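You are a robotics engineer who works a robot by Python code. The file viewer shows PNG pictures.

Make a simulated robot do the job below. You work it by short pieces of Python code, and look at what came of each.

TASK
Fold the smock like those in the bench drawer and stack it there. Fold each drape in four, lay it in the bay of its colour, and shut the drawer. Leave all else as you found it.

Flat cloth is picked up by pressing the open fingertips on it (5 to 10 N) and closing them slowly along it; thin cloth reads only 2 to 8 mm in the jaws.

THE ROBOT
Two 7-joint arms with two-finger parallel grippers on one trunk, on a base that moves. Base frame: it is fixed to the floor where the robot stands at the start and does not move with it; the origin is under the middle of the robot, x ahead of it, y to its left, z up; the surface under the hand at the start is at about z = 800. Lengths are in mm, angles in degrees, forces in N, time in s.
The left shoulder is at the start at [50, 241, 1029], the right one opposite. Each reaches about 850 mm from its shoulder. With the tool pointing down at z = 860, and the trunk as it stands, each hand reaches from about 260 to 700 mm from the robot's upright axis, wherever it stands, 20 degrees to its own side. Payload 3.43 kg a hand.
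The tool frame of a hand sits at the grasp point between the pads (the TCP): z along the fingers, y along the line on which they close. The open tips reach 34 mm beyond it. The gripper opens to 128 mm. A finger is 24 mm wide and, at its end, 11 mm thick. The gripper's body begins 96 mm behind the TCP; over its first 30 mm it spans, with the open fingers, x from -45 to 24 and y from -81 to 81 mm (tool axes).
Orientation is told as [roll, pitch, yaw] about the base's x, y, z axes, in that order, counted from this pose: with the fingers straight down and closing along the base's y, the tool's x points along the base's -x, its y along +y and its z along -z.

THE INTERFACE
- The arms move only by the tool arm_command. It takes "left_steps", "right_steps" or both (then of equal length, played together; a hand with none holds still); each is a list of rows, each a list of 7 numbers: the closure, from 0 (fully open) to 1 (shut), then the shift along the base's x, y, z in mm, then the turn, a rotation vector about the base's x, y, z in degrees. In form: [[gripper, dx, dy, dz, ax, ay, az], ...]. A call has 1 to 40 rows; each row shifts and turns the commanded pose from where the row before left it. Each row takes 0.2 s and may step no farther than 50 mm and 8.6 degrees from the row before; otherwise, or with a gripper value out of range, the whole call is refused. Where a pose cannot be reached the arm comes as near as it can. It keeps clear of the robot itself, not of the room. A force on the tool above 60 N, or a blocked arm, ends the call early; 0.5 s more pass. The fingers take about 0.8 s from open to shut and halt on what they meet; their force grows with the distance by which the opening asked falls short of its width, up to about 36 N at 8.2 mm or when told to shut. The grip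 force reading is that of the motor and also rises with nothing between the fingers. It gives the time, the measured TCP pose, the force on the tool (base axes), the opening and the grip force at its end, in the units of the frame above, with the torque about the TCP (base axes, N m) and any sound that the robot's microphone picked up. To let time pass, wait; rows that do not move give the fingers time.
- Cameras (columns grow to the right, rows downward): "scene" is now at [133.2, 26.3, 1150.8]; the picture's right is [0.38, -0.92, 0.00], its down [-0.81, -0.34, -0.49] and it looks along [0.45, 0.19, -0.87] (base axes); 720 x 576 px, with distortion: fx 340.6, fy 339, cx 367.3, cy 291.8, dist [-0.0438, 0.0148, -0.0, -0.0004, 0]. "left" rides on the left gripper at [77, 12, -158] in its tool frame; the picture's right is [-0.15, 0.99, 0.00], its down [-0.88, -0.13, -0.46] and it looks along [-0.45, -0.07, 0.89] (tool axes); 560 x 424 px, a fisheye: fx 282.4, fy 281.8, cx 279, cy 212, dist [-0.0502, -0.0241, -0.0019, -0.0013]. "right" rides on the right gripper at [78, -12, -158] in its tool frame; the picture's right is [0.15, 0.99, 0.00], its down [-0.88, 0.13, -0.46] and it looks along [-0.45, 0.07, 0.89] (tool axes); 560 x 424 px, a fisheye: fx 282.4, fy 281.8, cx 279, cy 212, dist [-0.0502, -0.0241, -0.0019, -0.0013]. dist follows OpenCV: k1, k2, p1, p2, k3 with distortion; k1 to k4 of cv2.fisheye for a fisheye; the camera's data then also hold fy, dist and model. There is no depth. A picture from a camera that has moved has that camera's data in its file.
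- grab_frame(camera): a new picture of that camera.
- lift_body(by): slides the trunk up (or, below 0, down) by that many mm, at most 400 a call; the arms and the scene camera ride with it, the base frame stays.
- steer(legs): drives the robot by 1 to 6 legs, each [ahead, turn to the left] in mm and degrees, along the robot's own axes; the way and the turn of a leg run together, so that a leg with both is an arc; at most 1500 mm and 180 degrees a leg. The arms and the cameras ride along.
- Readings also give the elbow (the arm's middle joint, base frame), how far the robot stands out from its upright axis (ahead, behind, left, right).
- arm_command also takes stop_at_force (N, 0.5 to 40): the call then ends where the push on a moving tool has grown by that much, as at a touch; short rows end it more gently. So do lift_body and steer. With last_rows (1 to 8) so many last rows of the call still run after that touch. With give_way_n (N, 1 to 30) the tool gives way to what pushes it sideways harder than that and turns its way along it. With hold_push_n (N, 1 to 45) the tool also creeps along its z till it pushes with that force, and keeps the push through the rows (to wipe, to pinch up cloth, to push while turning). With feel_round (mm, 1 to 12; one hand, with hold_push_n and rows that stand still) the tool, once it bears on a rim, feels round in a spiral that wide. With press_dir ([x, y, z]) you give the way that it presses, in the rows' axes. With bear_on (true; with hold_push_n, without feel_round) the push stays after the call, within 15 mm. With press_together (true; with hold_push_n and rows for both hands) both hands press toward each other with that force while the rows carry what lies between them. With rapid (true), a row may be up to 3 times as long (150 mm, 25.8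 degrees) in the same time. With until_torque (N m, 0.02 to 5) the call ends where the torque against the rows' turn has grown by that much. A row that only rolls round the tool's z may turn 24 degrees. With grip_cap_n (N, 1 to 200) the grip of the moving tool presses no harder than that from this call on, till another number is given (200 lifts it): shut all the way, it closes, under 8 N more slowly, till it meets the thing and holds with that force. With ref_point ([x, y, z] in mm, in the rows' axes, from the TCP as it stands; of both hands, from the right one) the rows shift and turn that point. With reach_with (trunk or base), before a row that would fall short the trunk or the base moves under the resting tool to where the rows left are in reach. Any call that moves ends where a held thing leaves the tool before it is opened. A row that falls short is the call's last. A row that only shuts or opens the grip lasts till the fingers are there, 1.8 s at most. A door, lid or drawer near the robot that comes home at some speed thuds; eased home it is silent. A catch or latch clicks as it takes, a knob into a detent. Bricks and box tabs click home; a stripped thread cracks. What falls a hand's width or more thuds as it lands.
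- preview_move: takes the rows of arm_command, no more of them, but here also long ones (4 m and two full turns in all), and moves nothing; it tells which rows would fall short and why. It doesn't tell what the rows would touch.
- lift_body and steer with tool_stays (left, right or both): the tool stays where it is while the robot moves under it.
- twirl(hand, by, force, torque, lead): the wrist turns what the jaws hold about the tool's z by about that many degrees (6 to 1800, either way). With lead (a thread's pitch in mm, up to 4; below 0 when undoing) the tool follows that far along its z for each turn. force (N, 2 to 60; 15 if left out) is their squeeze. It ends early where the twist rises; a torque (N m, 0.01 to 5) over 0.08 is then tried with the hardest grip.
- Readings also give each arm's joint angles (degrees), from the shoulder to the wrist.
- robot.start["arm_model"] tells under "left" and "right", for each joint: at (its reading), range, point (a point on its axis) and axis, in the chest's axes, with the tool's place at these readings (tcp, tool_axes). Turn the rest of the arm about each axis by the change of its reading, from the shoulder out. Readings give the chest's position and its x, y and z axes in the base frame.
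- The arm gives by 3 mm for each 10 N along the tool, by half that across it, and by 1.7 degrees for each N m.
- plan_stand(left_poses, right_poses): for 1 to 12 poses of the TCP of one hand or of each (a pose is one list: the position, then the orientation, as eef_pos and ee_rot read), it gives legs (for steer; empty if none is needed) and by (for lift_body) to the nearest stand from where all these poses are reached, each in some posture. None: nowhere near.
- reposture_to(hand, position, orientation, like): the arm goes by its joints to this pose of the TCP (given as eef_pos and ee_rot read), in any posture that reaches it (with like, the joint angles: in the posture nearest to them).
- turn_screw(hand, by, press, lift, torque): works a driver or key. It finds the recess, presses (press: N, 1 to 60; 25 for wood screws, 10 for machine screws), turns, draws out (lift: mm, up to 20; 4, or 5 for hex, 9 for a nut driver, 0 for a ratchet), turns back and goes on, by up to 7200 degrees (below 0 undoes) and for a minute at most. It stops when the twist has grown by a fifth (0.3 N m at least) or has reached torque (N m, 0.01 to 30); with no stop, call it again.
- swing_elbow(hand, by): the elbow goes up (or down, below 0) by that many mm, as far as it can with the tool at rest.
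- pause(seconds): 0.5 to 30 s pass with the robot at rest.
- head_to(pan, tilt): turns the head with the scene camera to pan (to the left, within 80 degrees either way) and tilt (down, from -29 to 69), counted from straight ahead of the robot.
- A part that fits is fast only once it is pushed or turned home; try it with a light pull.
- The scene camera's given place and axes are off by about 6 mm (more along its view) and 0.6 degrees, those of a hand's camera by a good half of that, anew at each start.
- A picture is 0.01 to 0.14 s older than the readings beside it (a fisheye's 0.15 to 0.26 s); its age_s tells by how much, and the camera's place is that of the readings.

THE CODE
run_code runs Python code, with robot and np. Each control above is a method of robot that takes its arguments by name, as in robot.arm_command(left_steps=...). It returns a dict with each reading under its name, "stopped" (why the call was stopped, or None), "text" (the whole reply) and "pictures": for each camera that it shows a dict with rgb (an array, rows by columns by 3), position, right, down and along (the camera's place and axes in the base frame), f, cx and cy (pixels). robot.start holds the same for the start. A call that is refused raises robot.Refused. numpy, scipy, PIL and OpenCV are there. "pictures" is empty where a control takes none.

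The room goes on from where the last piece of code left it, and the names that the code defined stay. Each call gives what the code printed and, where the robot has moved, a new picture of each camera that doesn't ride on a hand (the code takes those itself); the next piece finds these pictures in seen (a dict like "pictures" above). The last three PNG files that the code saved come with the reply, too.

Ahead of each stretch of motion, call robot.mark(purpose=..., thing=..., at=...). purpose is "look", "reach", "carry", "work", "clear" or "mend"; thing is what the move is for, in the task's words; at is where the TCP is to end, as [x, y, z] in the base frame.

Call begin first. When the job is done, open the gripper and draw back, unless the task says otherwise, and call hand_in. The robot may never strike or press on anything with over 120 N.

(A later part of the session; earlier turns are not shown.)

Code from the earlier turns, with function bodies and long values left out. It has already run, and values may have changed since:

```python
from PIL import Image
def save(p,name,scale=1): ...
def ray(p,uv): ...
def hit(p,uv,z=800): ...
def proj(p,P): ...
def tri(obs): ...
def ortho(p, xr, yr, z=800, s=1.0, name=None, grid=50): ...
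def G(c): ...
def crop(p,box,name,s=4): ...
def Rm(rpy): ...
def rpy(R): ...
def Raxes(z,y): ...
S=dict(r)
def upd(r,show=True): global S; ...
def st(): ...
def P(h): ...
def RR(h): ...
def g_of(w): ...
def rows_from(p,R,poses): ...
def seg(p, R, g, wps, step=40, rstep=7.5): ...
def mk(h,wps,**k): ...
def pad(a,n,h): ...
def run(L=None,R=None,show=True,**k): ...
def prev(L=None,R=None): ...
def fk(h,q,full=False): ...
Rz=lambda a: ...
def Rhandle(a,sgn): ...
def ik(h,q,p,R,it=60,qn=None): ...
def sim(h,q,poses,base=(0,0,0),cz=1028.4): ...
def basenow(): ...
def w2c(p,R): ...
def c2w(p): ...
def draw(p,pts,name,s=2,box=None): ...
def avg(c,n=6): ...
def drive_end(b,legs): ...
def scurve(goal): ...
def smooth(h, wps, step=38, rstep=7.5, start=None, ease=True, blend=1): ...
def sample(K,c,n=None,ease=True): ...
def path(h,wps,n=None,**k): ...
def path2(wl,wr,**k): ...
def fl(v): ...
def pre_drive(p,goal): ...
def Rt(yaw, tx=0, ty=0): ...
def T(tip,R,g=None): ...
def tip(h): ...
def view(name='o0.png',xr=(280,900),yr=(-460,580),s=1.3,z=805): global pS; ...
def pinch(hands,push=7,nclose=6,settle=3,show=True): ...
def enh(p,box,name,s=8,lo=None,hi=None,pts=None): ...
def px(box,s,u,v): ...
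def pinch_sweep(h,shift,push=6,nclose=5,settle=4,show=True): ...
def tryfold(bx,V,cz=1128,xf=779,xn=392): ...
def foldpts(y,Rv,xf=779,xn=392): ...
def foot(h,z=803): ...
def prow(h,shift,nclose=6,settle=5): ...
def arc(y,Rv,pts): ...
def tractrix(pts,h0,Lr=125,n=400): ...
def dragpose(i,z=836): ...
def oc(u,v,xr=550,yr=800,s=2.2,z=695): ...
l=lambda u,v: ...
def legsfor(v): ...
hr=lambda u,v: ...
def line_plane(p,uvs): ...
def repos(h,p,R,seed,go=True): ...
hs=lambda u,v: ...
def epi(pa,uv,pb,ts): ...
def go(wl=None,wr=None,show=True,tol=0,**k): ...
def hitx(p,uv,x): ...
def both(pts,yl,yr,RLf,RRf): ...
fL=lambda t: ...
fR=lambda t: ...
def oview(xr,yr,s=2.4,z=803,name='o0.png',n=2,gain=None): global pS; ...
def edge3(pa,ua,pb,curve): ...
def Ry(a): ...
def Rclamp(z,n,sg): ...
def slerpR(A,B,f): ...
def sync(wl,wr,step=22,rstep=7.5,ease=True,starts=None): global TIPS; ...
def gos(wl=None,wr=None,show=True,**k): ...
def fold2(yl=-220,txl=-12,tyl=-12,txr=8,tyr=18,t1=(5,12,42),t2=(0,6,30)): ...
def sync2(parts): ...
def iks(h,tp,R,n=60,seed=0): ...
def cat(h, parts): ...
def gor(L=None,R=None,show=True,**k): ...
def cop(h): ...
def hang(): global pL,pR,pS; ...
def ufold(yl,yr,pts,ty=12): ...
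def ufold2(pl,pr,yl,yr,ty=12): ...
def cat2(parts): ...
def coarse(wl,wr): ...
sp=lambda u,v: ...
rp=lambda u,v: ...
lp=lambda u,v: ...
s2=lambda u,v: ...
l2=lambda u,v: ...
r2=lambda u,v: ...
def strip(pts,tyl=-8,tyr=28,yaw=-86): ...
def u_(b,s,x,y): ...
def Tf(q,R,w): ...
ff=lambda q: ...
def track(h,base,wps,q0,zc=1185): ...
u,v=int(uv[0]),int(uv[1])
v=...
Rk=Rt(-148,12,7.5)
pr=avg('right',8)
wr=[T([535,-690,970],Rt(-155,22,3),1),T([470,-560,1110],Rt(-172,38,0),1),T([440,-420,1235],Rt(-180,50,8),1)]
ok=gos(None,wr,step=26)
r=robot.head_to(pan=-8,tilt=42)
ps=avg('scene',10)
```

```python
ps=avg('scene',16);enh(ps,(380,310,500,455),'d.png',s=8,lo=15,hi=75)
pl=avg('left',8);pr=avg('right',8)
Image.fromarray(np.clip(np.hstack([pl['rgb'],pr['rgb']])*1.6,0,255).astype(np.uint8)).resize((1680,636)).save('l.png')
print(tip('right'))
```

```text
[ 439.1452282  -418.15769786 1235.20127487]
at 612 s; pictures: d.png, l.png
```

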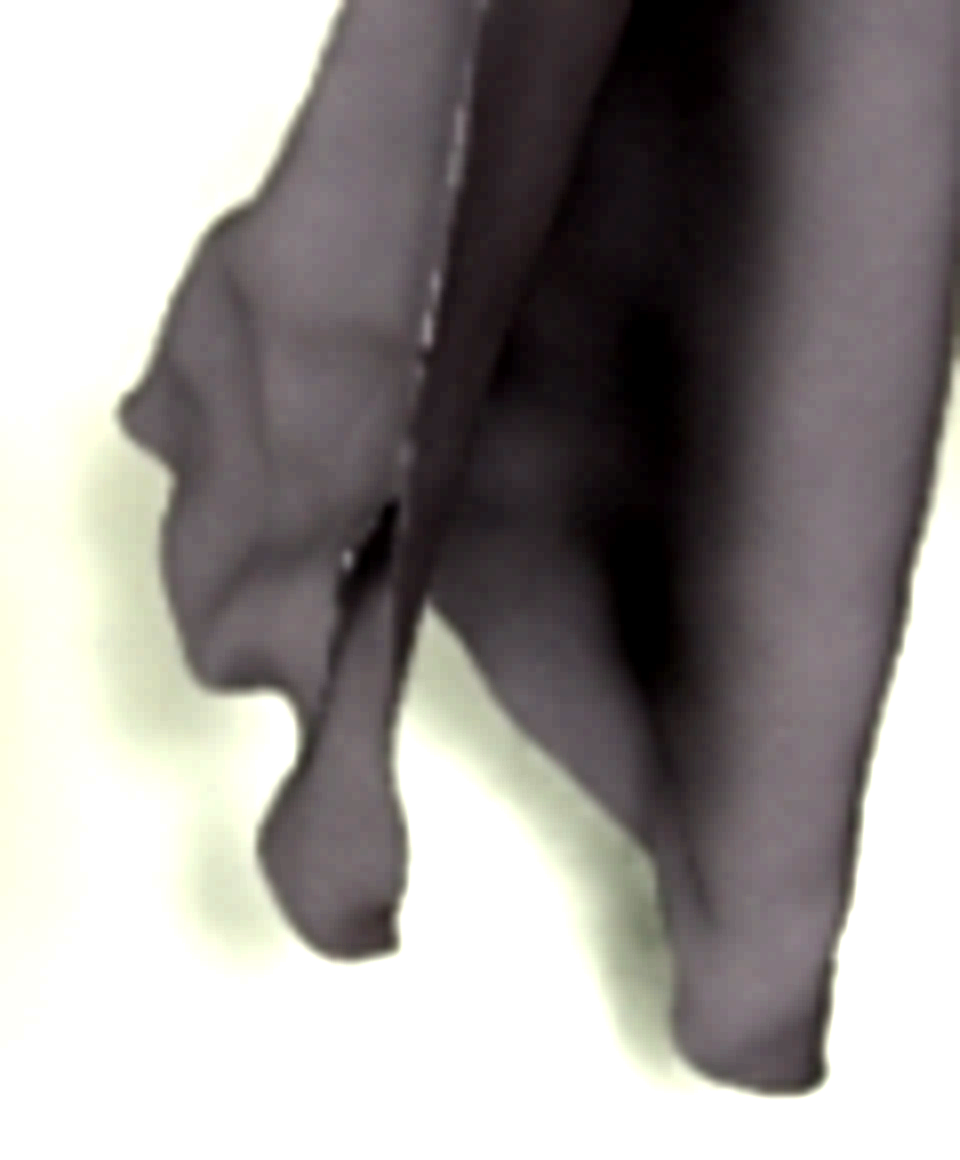

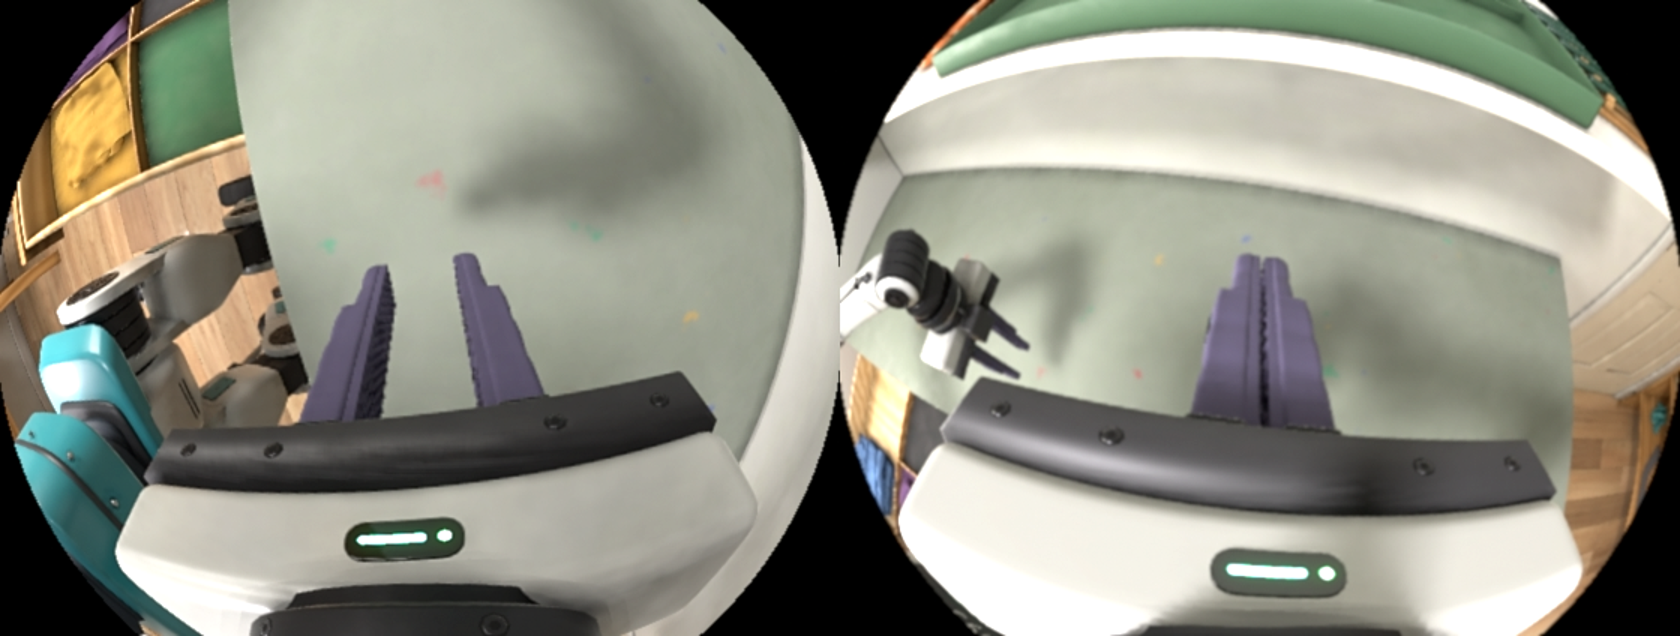

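```python
Rv=Rt(-90,8,-52)
wl=[T([415,-270,905],Rv,g_of(40))]
robot.mark(purpose="reach",thing="dark drape",at=fl(wl[-1][0]))
ok=gos(wl,None,step=30)
pl=avg('left',12);a=enh(pl,(130,60,430,330),None,s=4,lo=5,hi=110);Image.fromarray(a[::-1,::-1]).save('l.png')
ps=avg('scene',12);enh(ps,(380,310,500,455),'d.png',s=6,lo=15,hi=75)
```

```text
t 614.0 stopped None base [21.0, -253.4, -1.9] chest [23.3, -255.9, 1186.1]
  left [412.0, -245.3, 925.3] [11.5, -51.7, -95.6] F [-0.4, 0.1, 0.5] w 39.0 g 0.1 q [57.5, 53.2, -76.6, 122.8, 82.3, -38.4, -28.4] elb [259.3, 218.4, 1080.5]
  right [413.4, -422.4, 1256.7] [-10.2, 49.8, 175.6] F [0.5, -0.5, 0.2] w 1.0 g 35.9 q [114.9, 48.5, -59.1, 132.5, -93.2, 101.2, 80.8] elb [249.7, -727.4, 1287.3]
  > left joints allow a turn about the tool's z of: [140.0, -200.0]
  > stops so far: 2
at 614 s; pictures: scene, l.png, d.png
```

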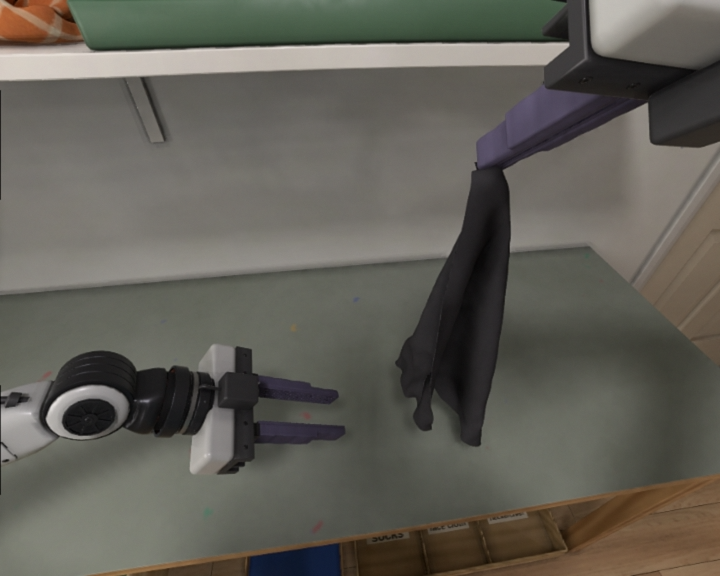

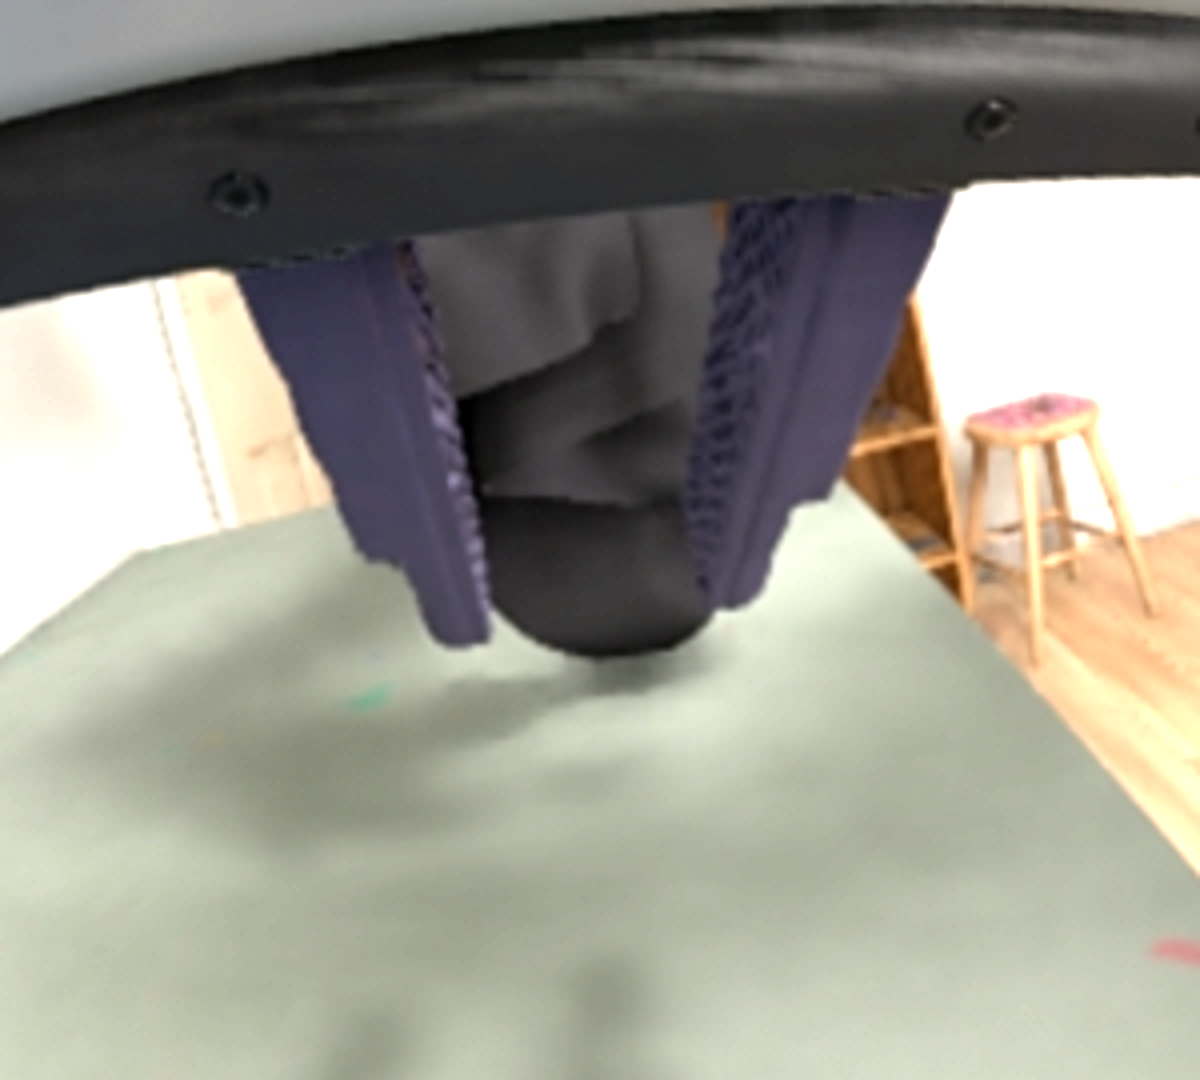

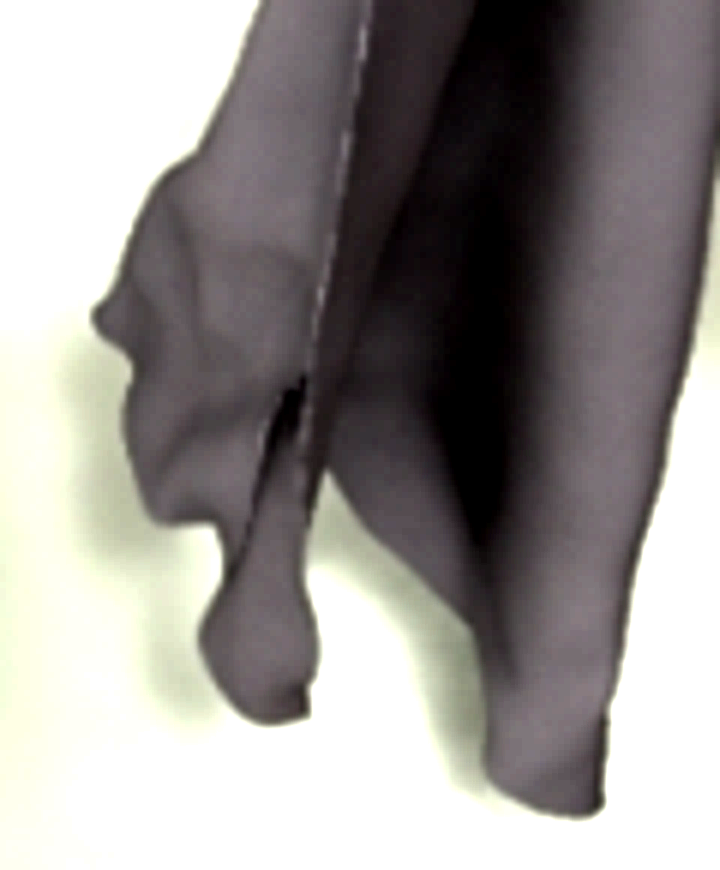

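```python
robot.mark(purpose="reach",thing="dark drape",at=[410,-255,945])
ok=gos([T([412,-282,925],Rt(-90,8,-56),g_of(100))],None,step=6)
pl=avg('left',16);a=enh(pl,(190,130,380,325),None,s=6,lo=8,hi=80);Image.fromarray(a[::-1,::-1]).save('l.png')
ps=avg('scene',16);enh(ps,(380,150,530,455),'d.png',s=4,lo=15,hi=75)
```

```text
t 615.4 stopped None base [21.0, -253.4, -1.9] chest [23.4, -256.0, 1186.1]
  left [406.4, -251.9, 943.6] [11.7, -55.6, -96.3] F [0.5, -0.1, -1.0] w 100.1 g 0.0 q [56.7, 53.7, -75.0, 123.8, 85.7, -36.0, -30.3] elb [255.4, 213.6, 1081.0]
  right [413.4, -422.5, 1256.6] [-10.2, 49.8, 175.6] F [0.0, 0.7, -0.9] w 1.0 g 35.9 q [114.9, 48.5, -59.1, 132.5, -93.2, 101.2, 80.8] elb [249.7, -727.4, 1287.3]
  > left joints allow a turn about the tool's z of: [140.0, -200.0]
  > stops so far: 2
at 615 s; pictures: scene, l.png, d.png
```

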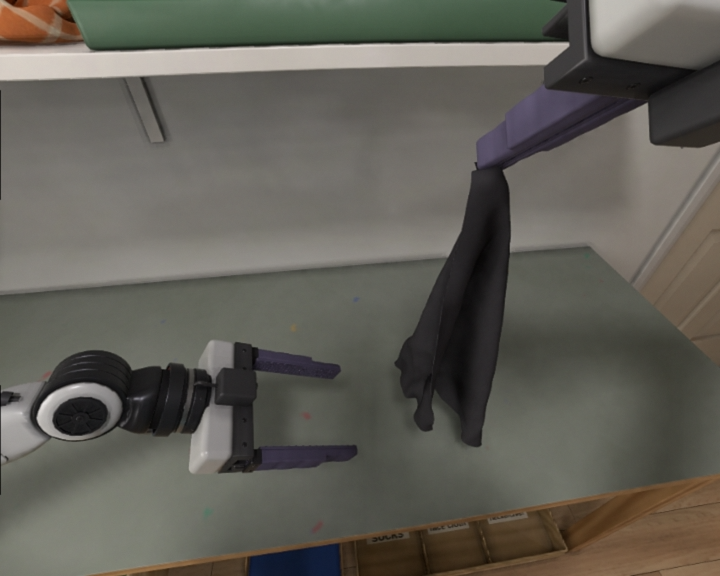

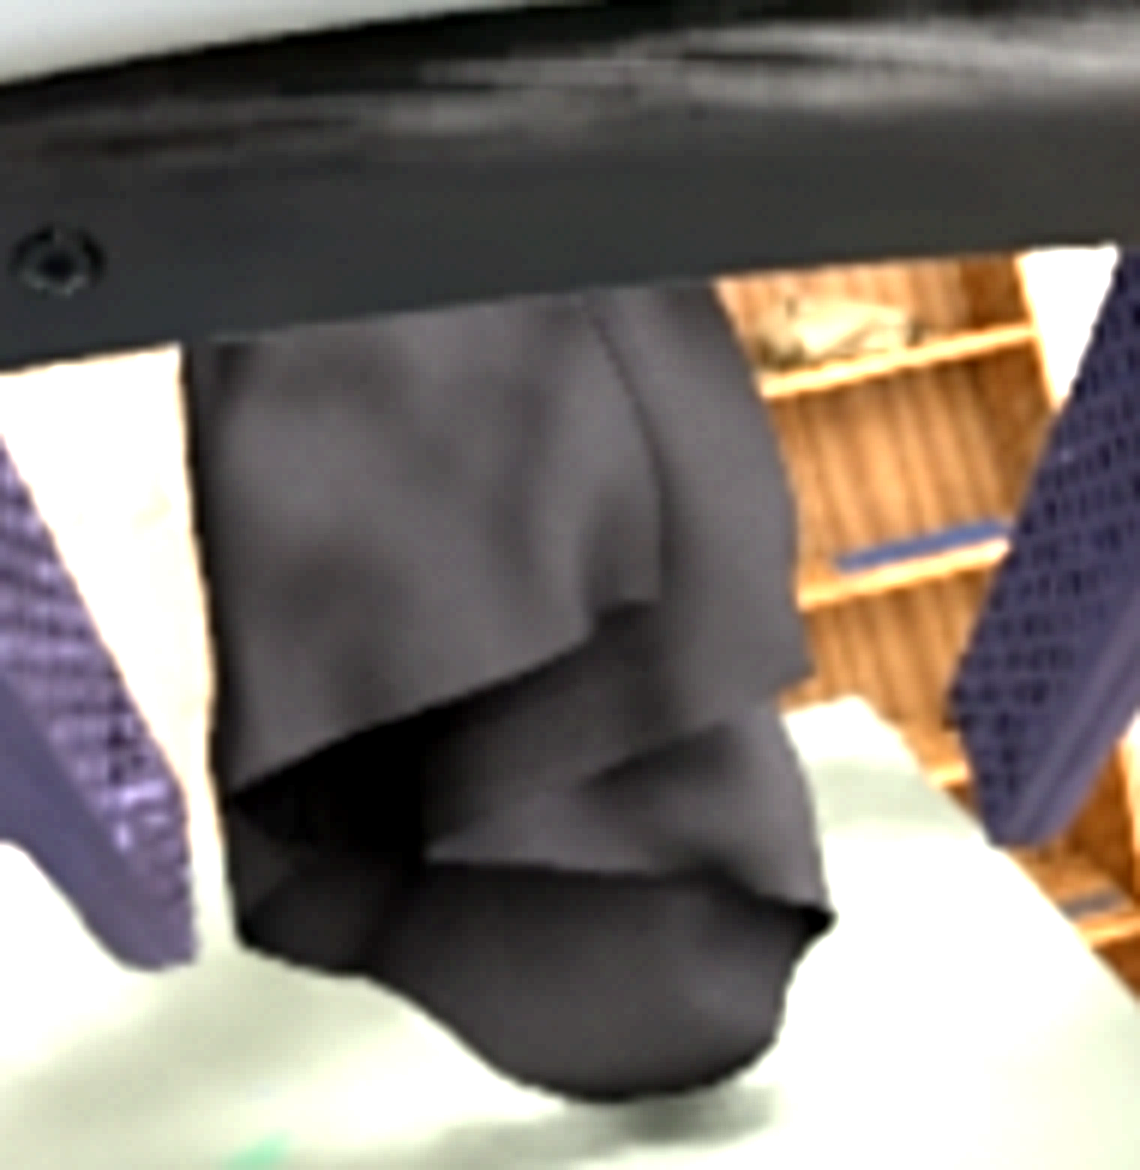

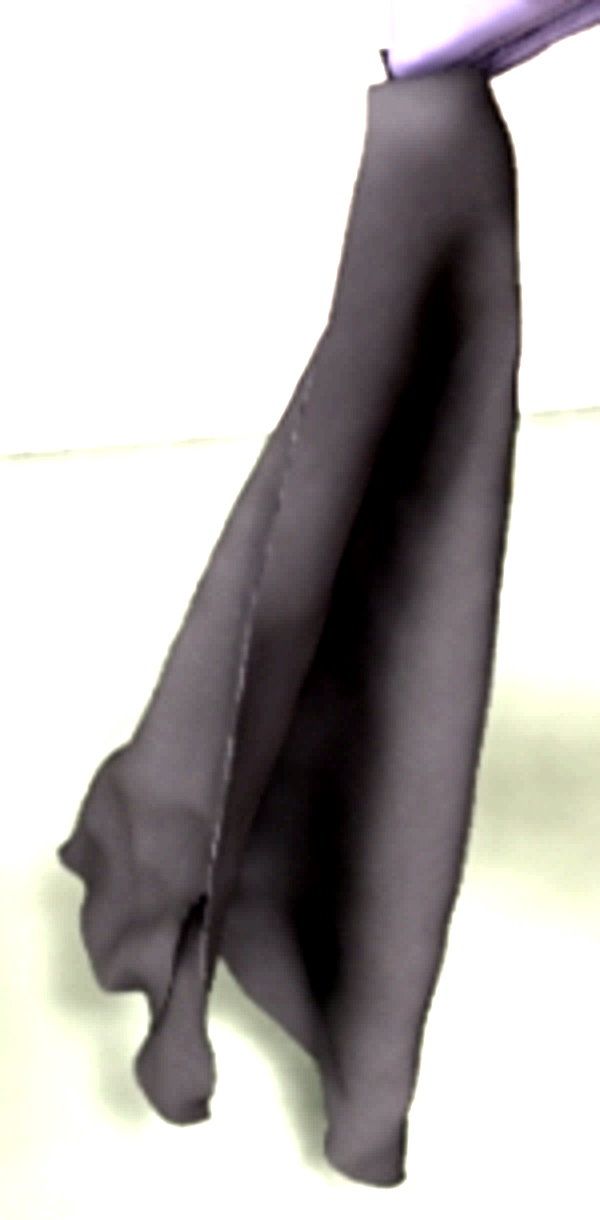

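```python
bL=(190,130);W_,H_=190*6,195*6
def ul(x,y): return u_(bL,6,W_-x,H_-y)
bS=(380,150)
cands={'a':(60,852),'b':(100,988),'c':(150,995),'d':(180,935),'e':(205,900),'f':(205,980),'g':(208,1115),'h':(137,1065),'i':(160,1040),'j':(403,1180),'k':(330,1160)}
for n,v_ in [('B',(657,600)),('D',(810,677)),('E',(833,915)),('F',(228,797)),('G',(425,857))]:
    res=sorted([(sum(tri([(pl,ul(*v_)),(ps,u_(bS,4,*q))])[1]),k,tri([(pl,ul(*v_)),(ps,u_(bS,4,*q))])[0]) for k,q in cands.items()],key=lambda t:t[0])[:3]
    print(n,[(round(a,1),k,p.tolist(),round(float(np.linalg.norm(p-tip('right'))))) for a,k,p in res])
edge=[u_(bS,4,*q) for q in [(310,380),(280,480),(255,590),(240,700),(222,800),(210,900),(205,980),(208,1040),(208,1115)]]
for v_ in [(715,285),(760,400),(795,520),(802,620),(810,677)]: print('right sil',v_,edge3(pl,ul(*v_),ps,edge))
for v_ in [(590,300),(640,410),(662,500),(657,600)]: print('front edge',v_,edge3(pl,ul(*v_),ps,edge))
```

```text
B [(1.0, 'c', [395.8, -375.8, 940.5], 301), (4.4, 'b', [397.8, -359.8, 942.8], 301), (4.4, 'f', [396.5, -394.8, 939.5], 300)]
D [(5.6, 'g', [367.8, -389.3, 916.8], 327), (9.2, 'h', [376.8, -367.9, 923.9], 321), (17.0, 'i', [379.3, -376.2, 924.6], 319)]
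E [(2.0, 'k', [369.6, -443.9, 854.7], 387), (7.4, 'j', [364.5, -471.7, 844.8], 401), (10.4, 'g', [379.5, -399.2, 871.6], 369)]
F [(7.8, 'a', [472.8, -363.9, 923.6], 318), (39.2, 'e', [471.2, -415.4, 908.7], 328), (48.6, 'd', [463.4, -401.5, 909.0], 327)]
G [(3.2, 'e', [453.9, -418.6, 896.7], 339), (7.8, 'd', [447.4, -405.7, 896.5], 339), (21.6, 'b', [436.5, -370.5, 900.7], 338)]
right sil (715, 285) (array([ 371.7, -379.8,  992.4]), [0.1, 0.1])
right sil (760, 400) (array([ 368.6, -382.2,  970.5]), [0.1, 0.1])
right sil (795, 520) (array([ 366.9, -385. ,  947.6]), [0.2, 0.2])
right sil (802, 620) (array([ 369.7, -388.4,  929.1]), [0.1, 0.1])
right sil (810, 677) (array([ 370.2, -390.1,  918. ]), [0.1, 0.1])
front edge (590, 300) (array([ 393.7, -387.7,  995.5]), [0.2, 0.2])
front edge (640, 410) (array([ 389.6, -388.4,  973.7]), [0.1, 0.1])
front edge (662, 500) (array([ 389.6, -390.1,  956.7]), [0.1, 0.1])
front edge (657, 600) (array([ 394.7, -394.3,  938.5]), [0.0, 0.0])
at 615 s; pictures: none, as the robot has not moved
```

```python
for tp,R in [((450,-440,1210),Rt(-255,32,14)),((450,-440,1195),Rt(-255,26,14)),((450,-440,1210),Rt(-245,34,18)),((450,-440,1210),Rt(-265,34,18))]:
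    L,R_=sync(None,[T(tp,R,1)],step=20,rstep=6)
    print(tp,robot.preview_move(right_steps=R_)['text'][:200])
```

```text
(450, -440, 1210) every row is in reach
(450, -440, 1195) every row is in reach
(450, -440, 1210) every row is in reach
(450, -440, 1210) every row is in reach
at 615 s; pictures: scene
```

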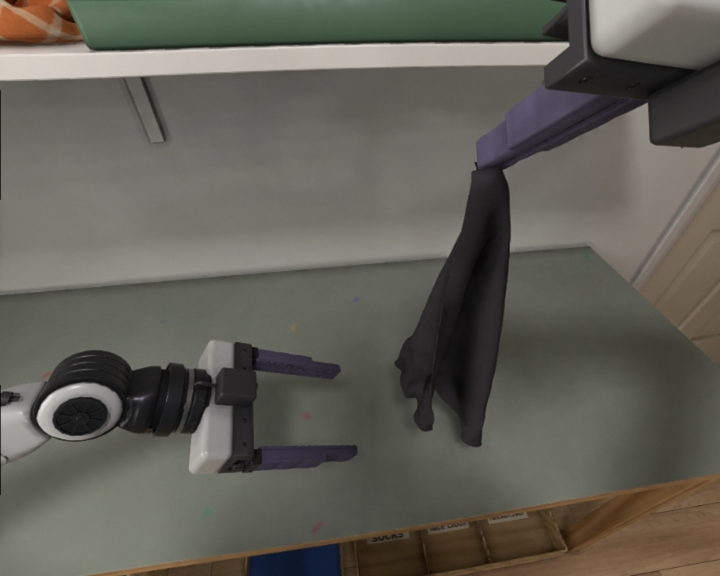

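```python
Rhang=Rt(-258,34,14)
robot.mark(purpose="work",thing="dark drape",at=[421,-445,1257])
ok=gos(None,[T([440,-438,1230],Rhang,1)],step=20,rstep=5.5)
r=robot.pause(seconds=1.5);upd(r,False)
pl=avg('left',12);a=enh(pl,(190,130,380,325),None,s=6,lo=8,hi=80);Image.fromarray(a[::-1,::-1]).save('l.png')
ps=avg('scene',12);enh(ps,(370,150,540,455),'d.png',s=4,lo=15,hi=75)
```

```text
t 619.5 stopped None base [21.0, -253.4, -1.9] chest [21.6, -256.5, 1185.2]
  left [406.6, -251.9, 944.1] [11.8, -55.7, -96.4] F [-0.6, 0.6, -0.4] w 100.1 g 0.0 q [56.7, 53.7, -75.0, 123.8, 85.7, -36.0, -30.3] elb [256.5, 217.9, 1081.8]
  right [422.9, -447.1, 1257.0] [-36.1, -6.1, 103.9] F [-0.2, 0.6, -0.1] w 0.9 g 35.8 q [115.7, 53.5, -62.2, 118.4, -78.2, 98.1, 146.8] elb [232.8, -742.4, 1280.0]
  > right joints allow a turn about the tool's z of: [20.0, -320.0]
  > stops so far: 2
at 621 s; pictures: scene, l.png, d.png
```

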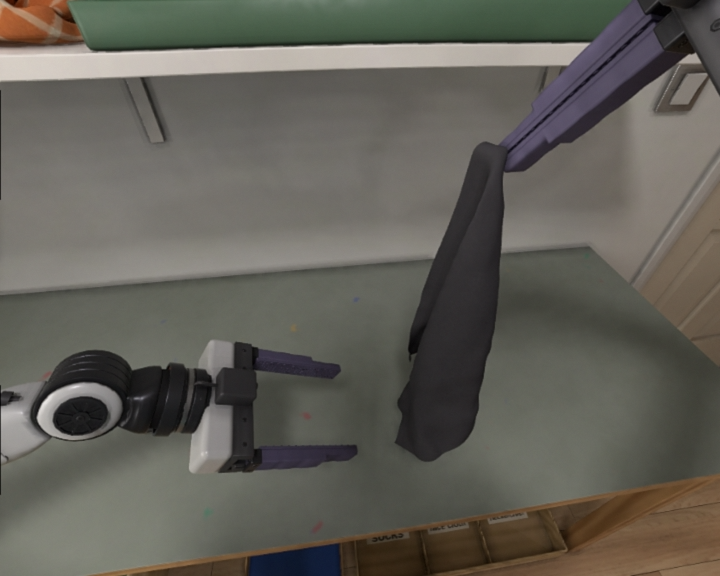

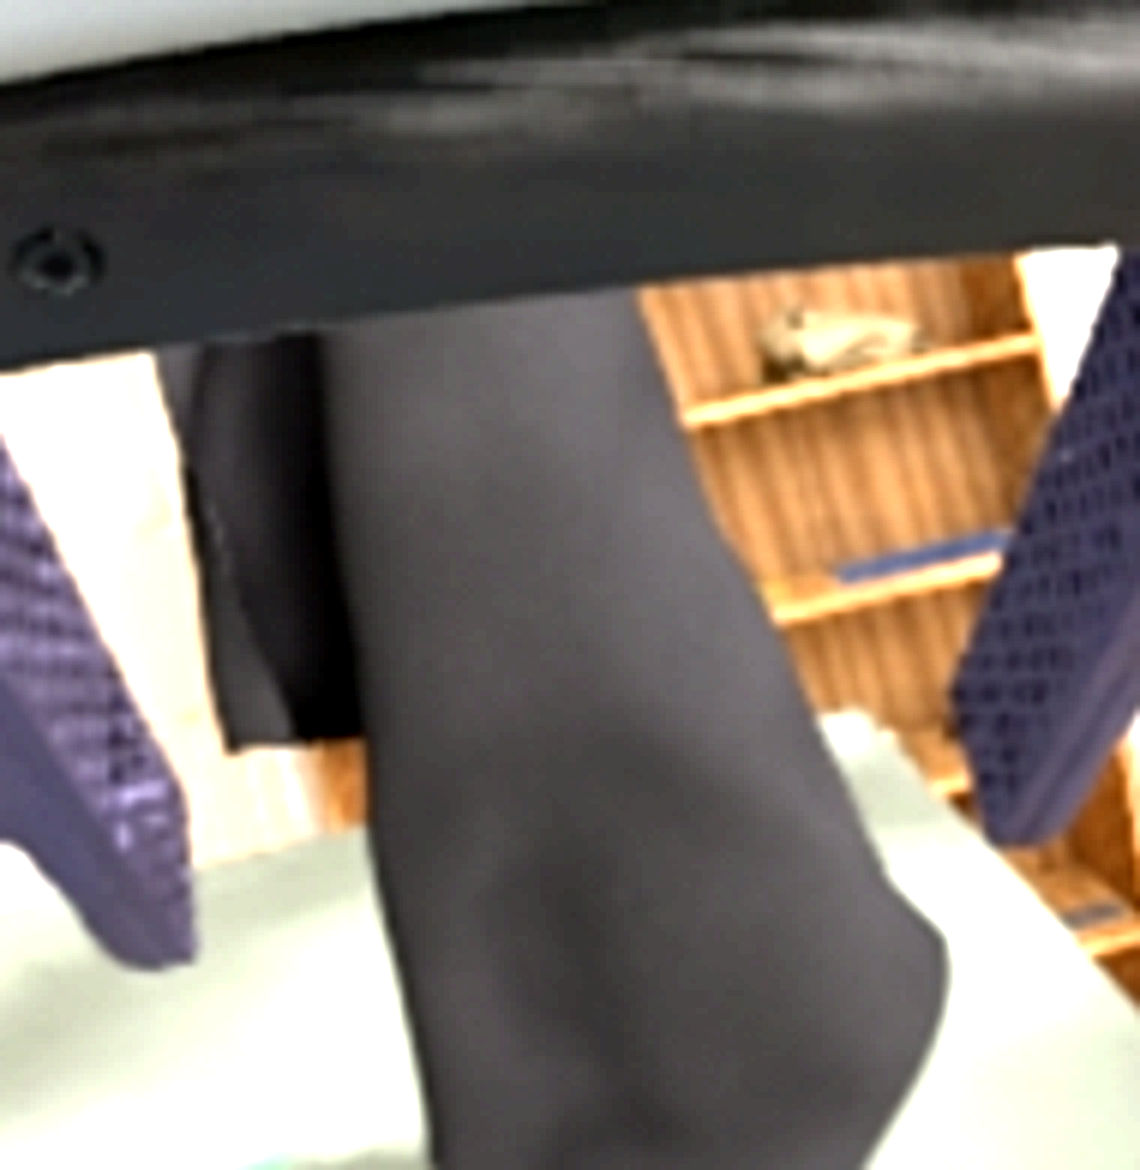

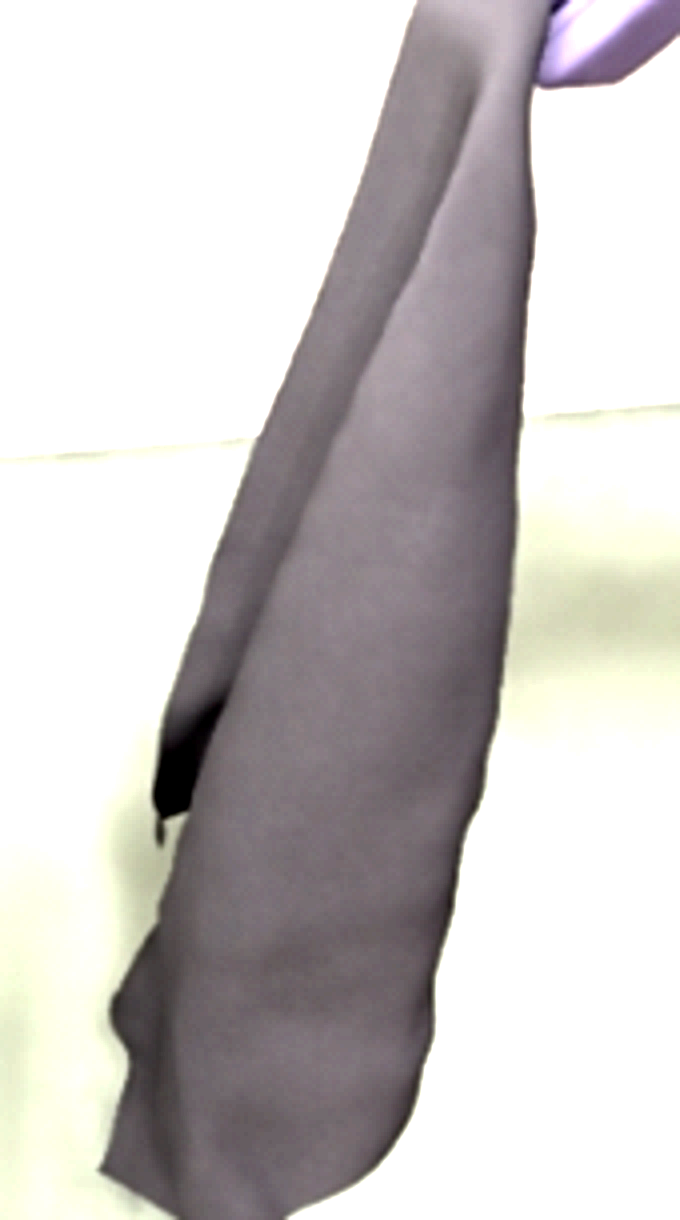

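```python
pl=avg('left',14);ps=avg('scene',14)
a=enh(pl,(305,180,365,275),None,s=12,lo=8,hi=80);Image.fromarray(a[::-1,::-1]).save('l.png')
enh(ps,(395,300,440,375),'d.png',s=14,lo=10,hi=90)
ps2=avg('scene',2);print(np.abs(ps2['rgb'].astype(int)-ps['rgb'])[300:460,390:500].max())
```

```text
3
at 621 s; pictures: l.png, d.png
```

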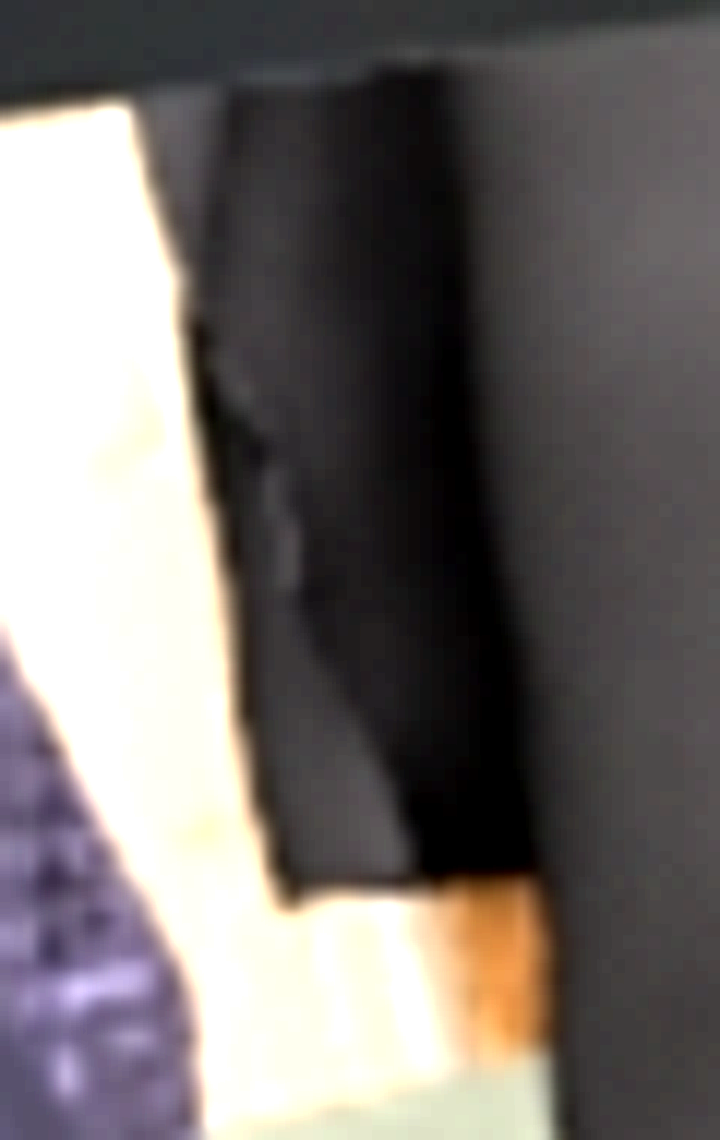

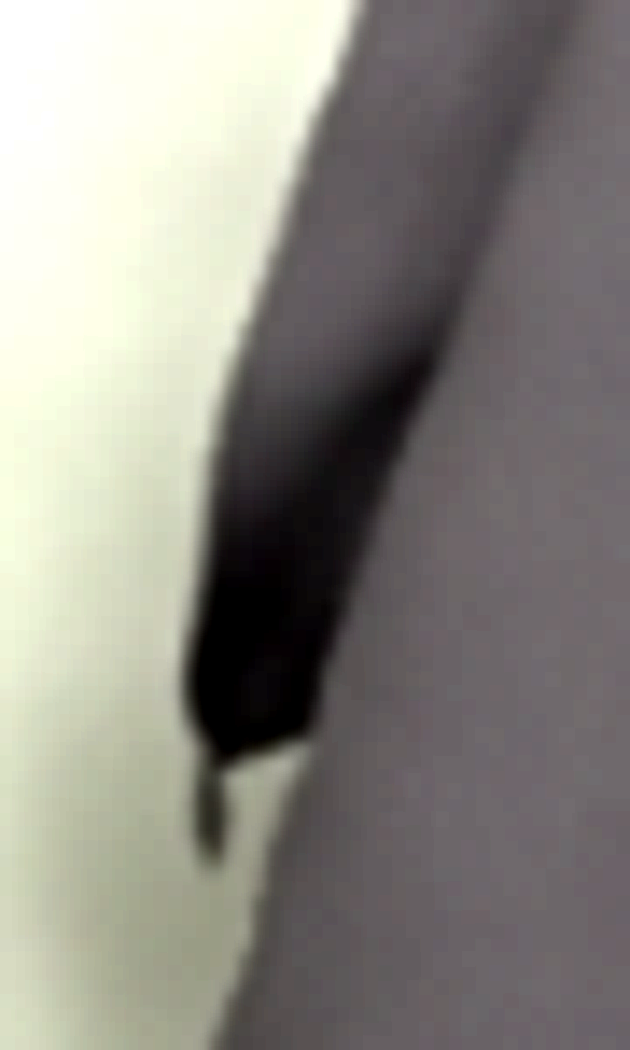

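```python
def ul2(x,y): return u_((305,180),12,720-x,1140-y)
sil=[u_((395,300),14,*q) for q in [(360,0),(290,200),(225,400),(200,580),(185,690),(205,760),(198,810),(212,865)]]
for v_ in [(420,880),(288,905),(240,680),(200,400),(175,250),(130,105),(300,600),(265,460)]:
    p,e=edge3(pl,ul2(*v_),ps,sil);print(v_,p,e,round(float(np.linalg.norm(p-tip('right')))))
print(tri([(pl,ul2(420,880)),(ps,u_((395,300),14,212,865))]))
print(tri([(pl,ul2(540,878)),(ps,u_((395,300),14,312,738))]))
sil2=[u_((370,150),4,*q) for q in [(260,620),(225,700),(195,800),(165,900),(115,1000),(130,1070),(100,1170)]]
for v_ in [(330,400),(345,560),(365,720),(372,850),(410,1020)]:
    print('big pleat',edge3(pl,ul(*v_),ps,sil2))
print(tip('left'),tip('right'))
```

```text
(420, 880) [ 465.1 -384.8  930.4] [0.0, 0.0] 305
(288, 905) [ 478.6 -387.4  930.7] [0.0, 0.0] 306
(240, 680) [ 476.9 -384.9  952.5] [0.0, 0.0] 285
(200, 400) [ 473.7 -383.8  978.4] [0.1, 0.1] 259
(175, 250) [ 472.7 -383.8  992.5] [0.0, 0.0] 246
(130, 105) [ 474.3 -386.7 1007. ] [0.0, 0.0] 231
(300, 600) [ 468.8 -381.9  958.4] [0.1, 0.1] 279
(265, 460) [ 468.8 -382.   971.6] [0.1, 0.1] 266
(array([ 464. , -384.9,  929.7]), [1.3, 1.3])
(array([ 463.8, -397.8,  931.6]), [9.2, 9.2])
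big pleat (array([ 444.6, -388.5,  989.8]), [0.0, 0.0])
big pleat (array([ 449. , -388.2,  960.5]), [0.0, 0.0])
big pleat (array([ 452.8, -387.6,  930.9]), [0.1, 0.1])
big pleat (array([ 458.1, -388.3,  906.5]), [0.1, 0.1])
big pleat (array([ 459.1, -382.5,  873.9]), [0.2, 0.2])
[ 410.44483229 -280.09746818  925.24501275] [ 441.75621727 -439.40010911 1229.77883655]
at 621 s; pictures: none, as the robot has not moved
```

```python
Rq=Rclamp((.12,-.97,-.22),np.array([.99,.12,0]),1);print(rpy(Rq),Rq.round(2))
wl=[T([452,-320,942],slerpR(RR('left'),Rq,.7),g_of(45)),T([468,-362,946],Rq,g_of(23))]
robot.mark(purpose="reach",thing="dark drape",at=fl(wl[-1][0]))
ok=gos(wl,None,step=14)
pl=avg('left',12);a=enh(pl,(210,120,360,290),None,s=7,lo=8,hi=90,pts=[[465,-385,930],[478.6,-387.4,930.7],[452.8,-387.6,930.9]]);Image.fromarray(a[::-1,::-1]).save('l.png')
ps=avg('scene',12);enh(ps,(360,290,460,400),'d.png',s=9,lo=10,hi=110)
print(tip('left'))
```

```text
[  0.13763533 -77.3147676  -83.08877288] [[-0.03  0.99  0.12]
 [ 0.22  0.12 -0.97]
 [-0.98  0.   -0.22]]
t 624.3 stopped None base [21.0, -253.4, -1.9] chest [22.2, -256.4, 1184.6]
  left [465.5, -330.1, 953.6] [-0.2, -77.3, -82.7] F [1.0, -0.4, 0.0] w 23.4 g 0.1 q [44.4, 37.2, -65.5, 103.7, 111.5, -27.2, -59.0] elb [272.7, 149.4, 1007.4]
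  right [423.1, -447.0, 1257.1] [-36.1, -6.0, 103.9] F [0.2, 0.0, -0.4] w 0.9 g 35.8 q [115.8, 53.3, -62.2, 118.2, -78.2, 98.2, 146.7] elb [230.7, -743.7, 1279.7]
  > left joints allow a turn about the tool's z of: [120.0, -270.0]
  > stops so far: 2
[ 469.59675527 -363.01420782  946.12527459]
at 624 s; pictures: scene, l.png, d.png
```

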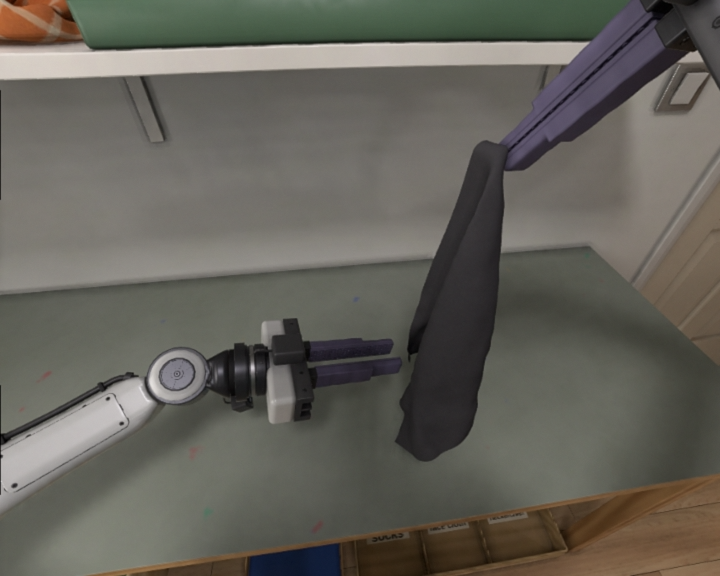

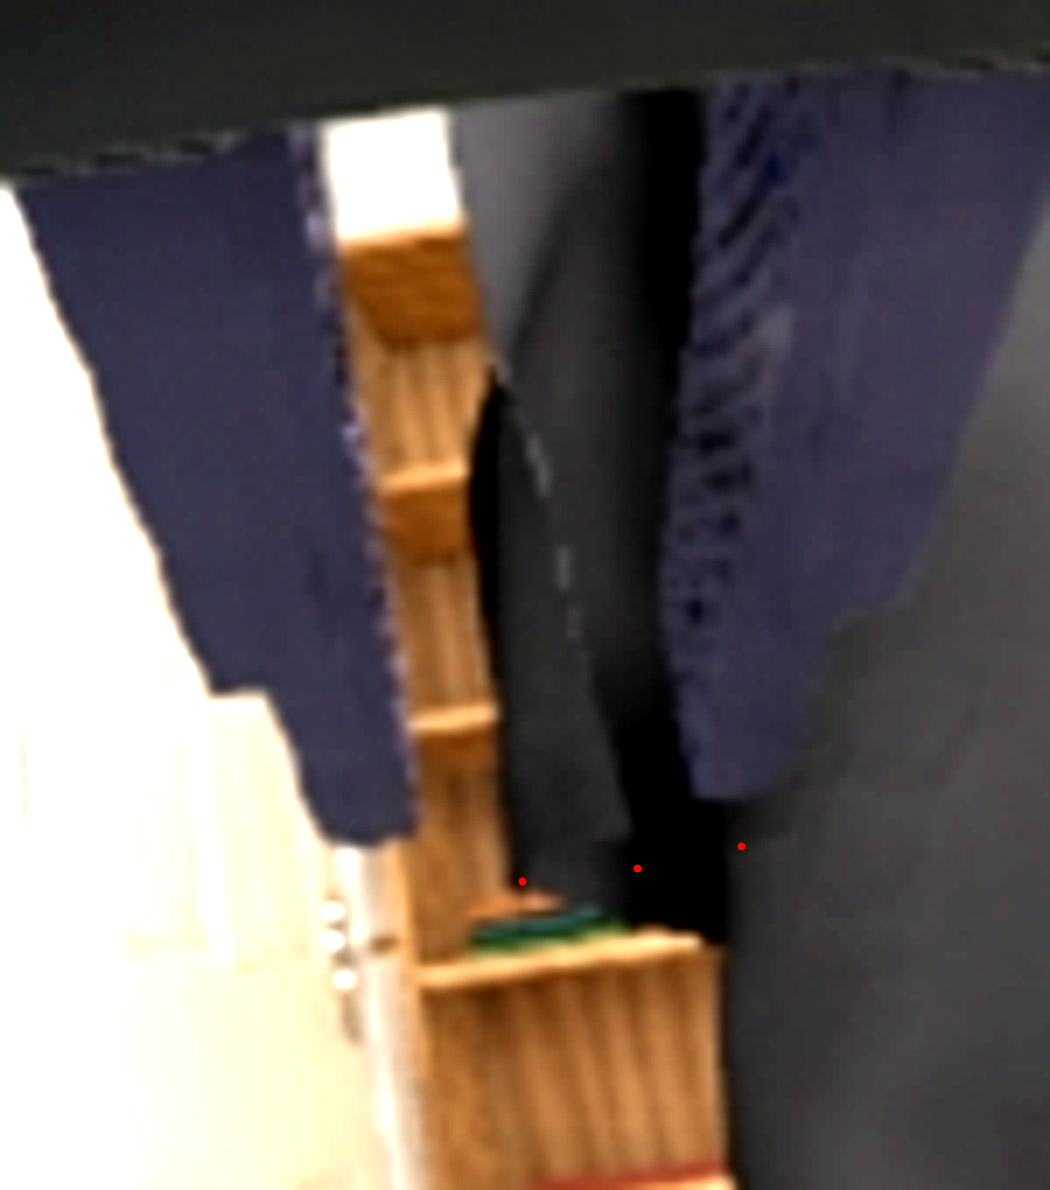

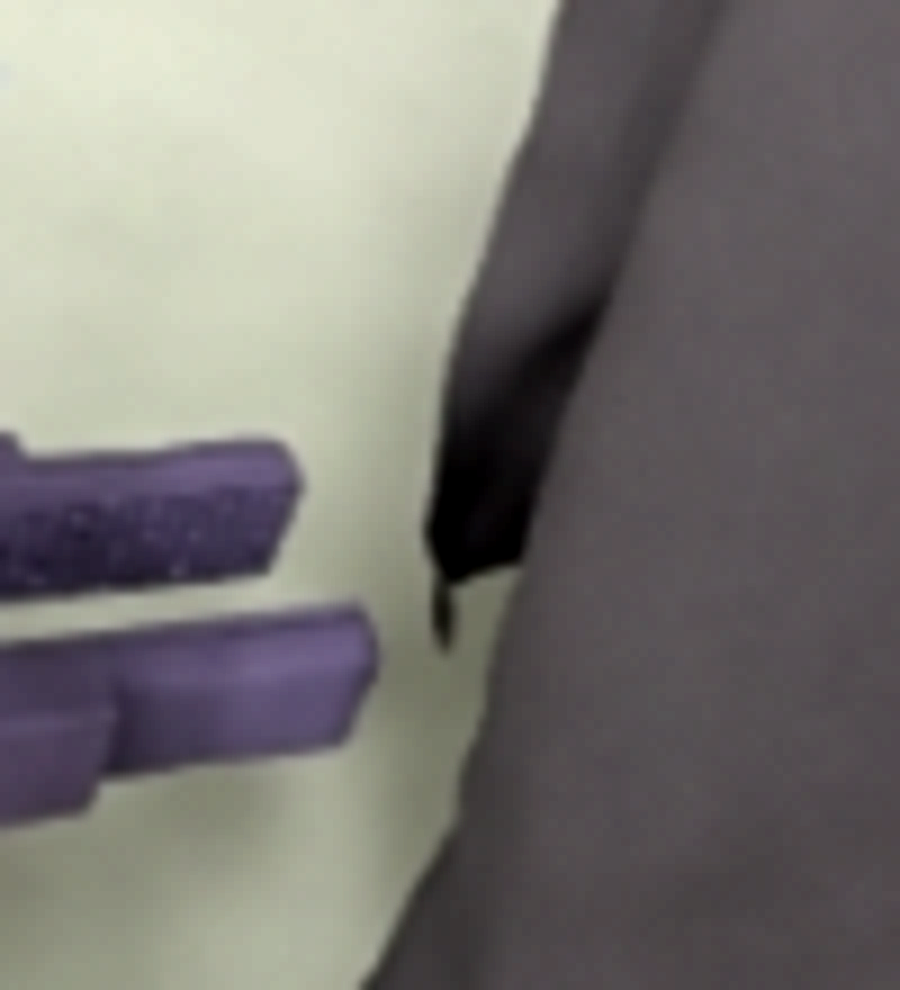

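```python
robot.mark(purpose="reach",thing="dark drape",at=[474,-368,949])
ok=gos([T([474,-404,941],Rq,g_of(23))],None,step=10,show=False)
pl=avg('left',6);a=enh(pl,(210,120,360,290),None,s=5,lo=8,hi=90);Image.fromarray(a[::-1,::-1]).save('l0.png')
if ok:
    L,_=sync([T([479,-402,941],Rq,g_of(19)),T([479,-400,941],Rq,1)],None,step=1.5,ease=False);L+=[[1,0,0,0,0,0,0]]
    ok=gor(L,None)
pl=avg('left',8);a=enh(pl,(210,120,360,290),None,s=5,lo=8,hi=90);Image.fromarray(a[::-1,::-1]).save('l.png')
ps=avg('scene',8);enh(ps,(360,290,460,400),'d.png',s=9,lo=10,hi=110)
print(tip('left'))
```

```text
t 628.5 stopped None base [21.0, -253.4, -1.9] chest [22.2, -256.4, 1185.0]
  left [475.2, -366.8, 950.6] [0.2, -77.3, -83.1] F [-0.7, 0.0, 0.2] w 1.7 g 36.4 q [47.5, 30.9, -68.8, 98.7, 108.7, -25.2, -56.3] elb [292.3, 120.3, 1003.3]
  right [423.1, -446.9, 1257.1] [-36.1, -6.0, 103.9] F [0.0, -0.5, 0.1] w 0.9 g 36.5 q [115.8, 53.4, -62.2, 118.2, -78.2, 98.1, 146.7] elb [231.3, -743.2, 1276.7]
  > left joints allow a turn about the tool's z of: [120.0, -270.0]
  > stops so far: 2
[ 479.30251793 -399.71349004  943.12527459]
at 629 s; pictures: scene, l0.png, l.png, d.png
```

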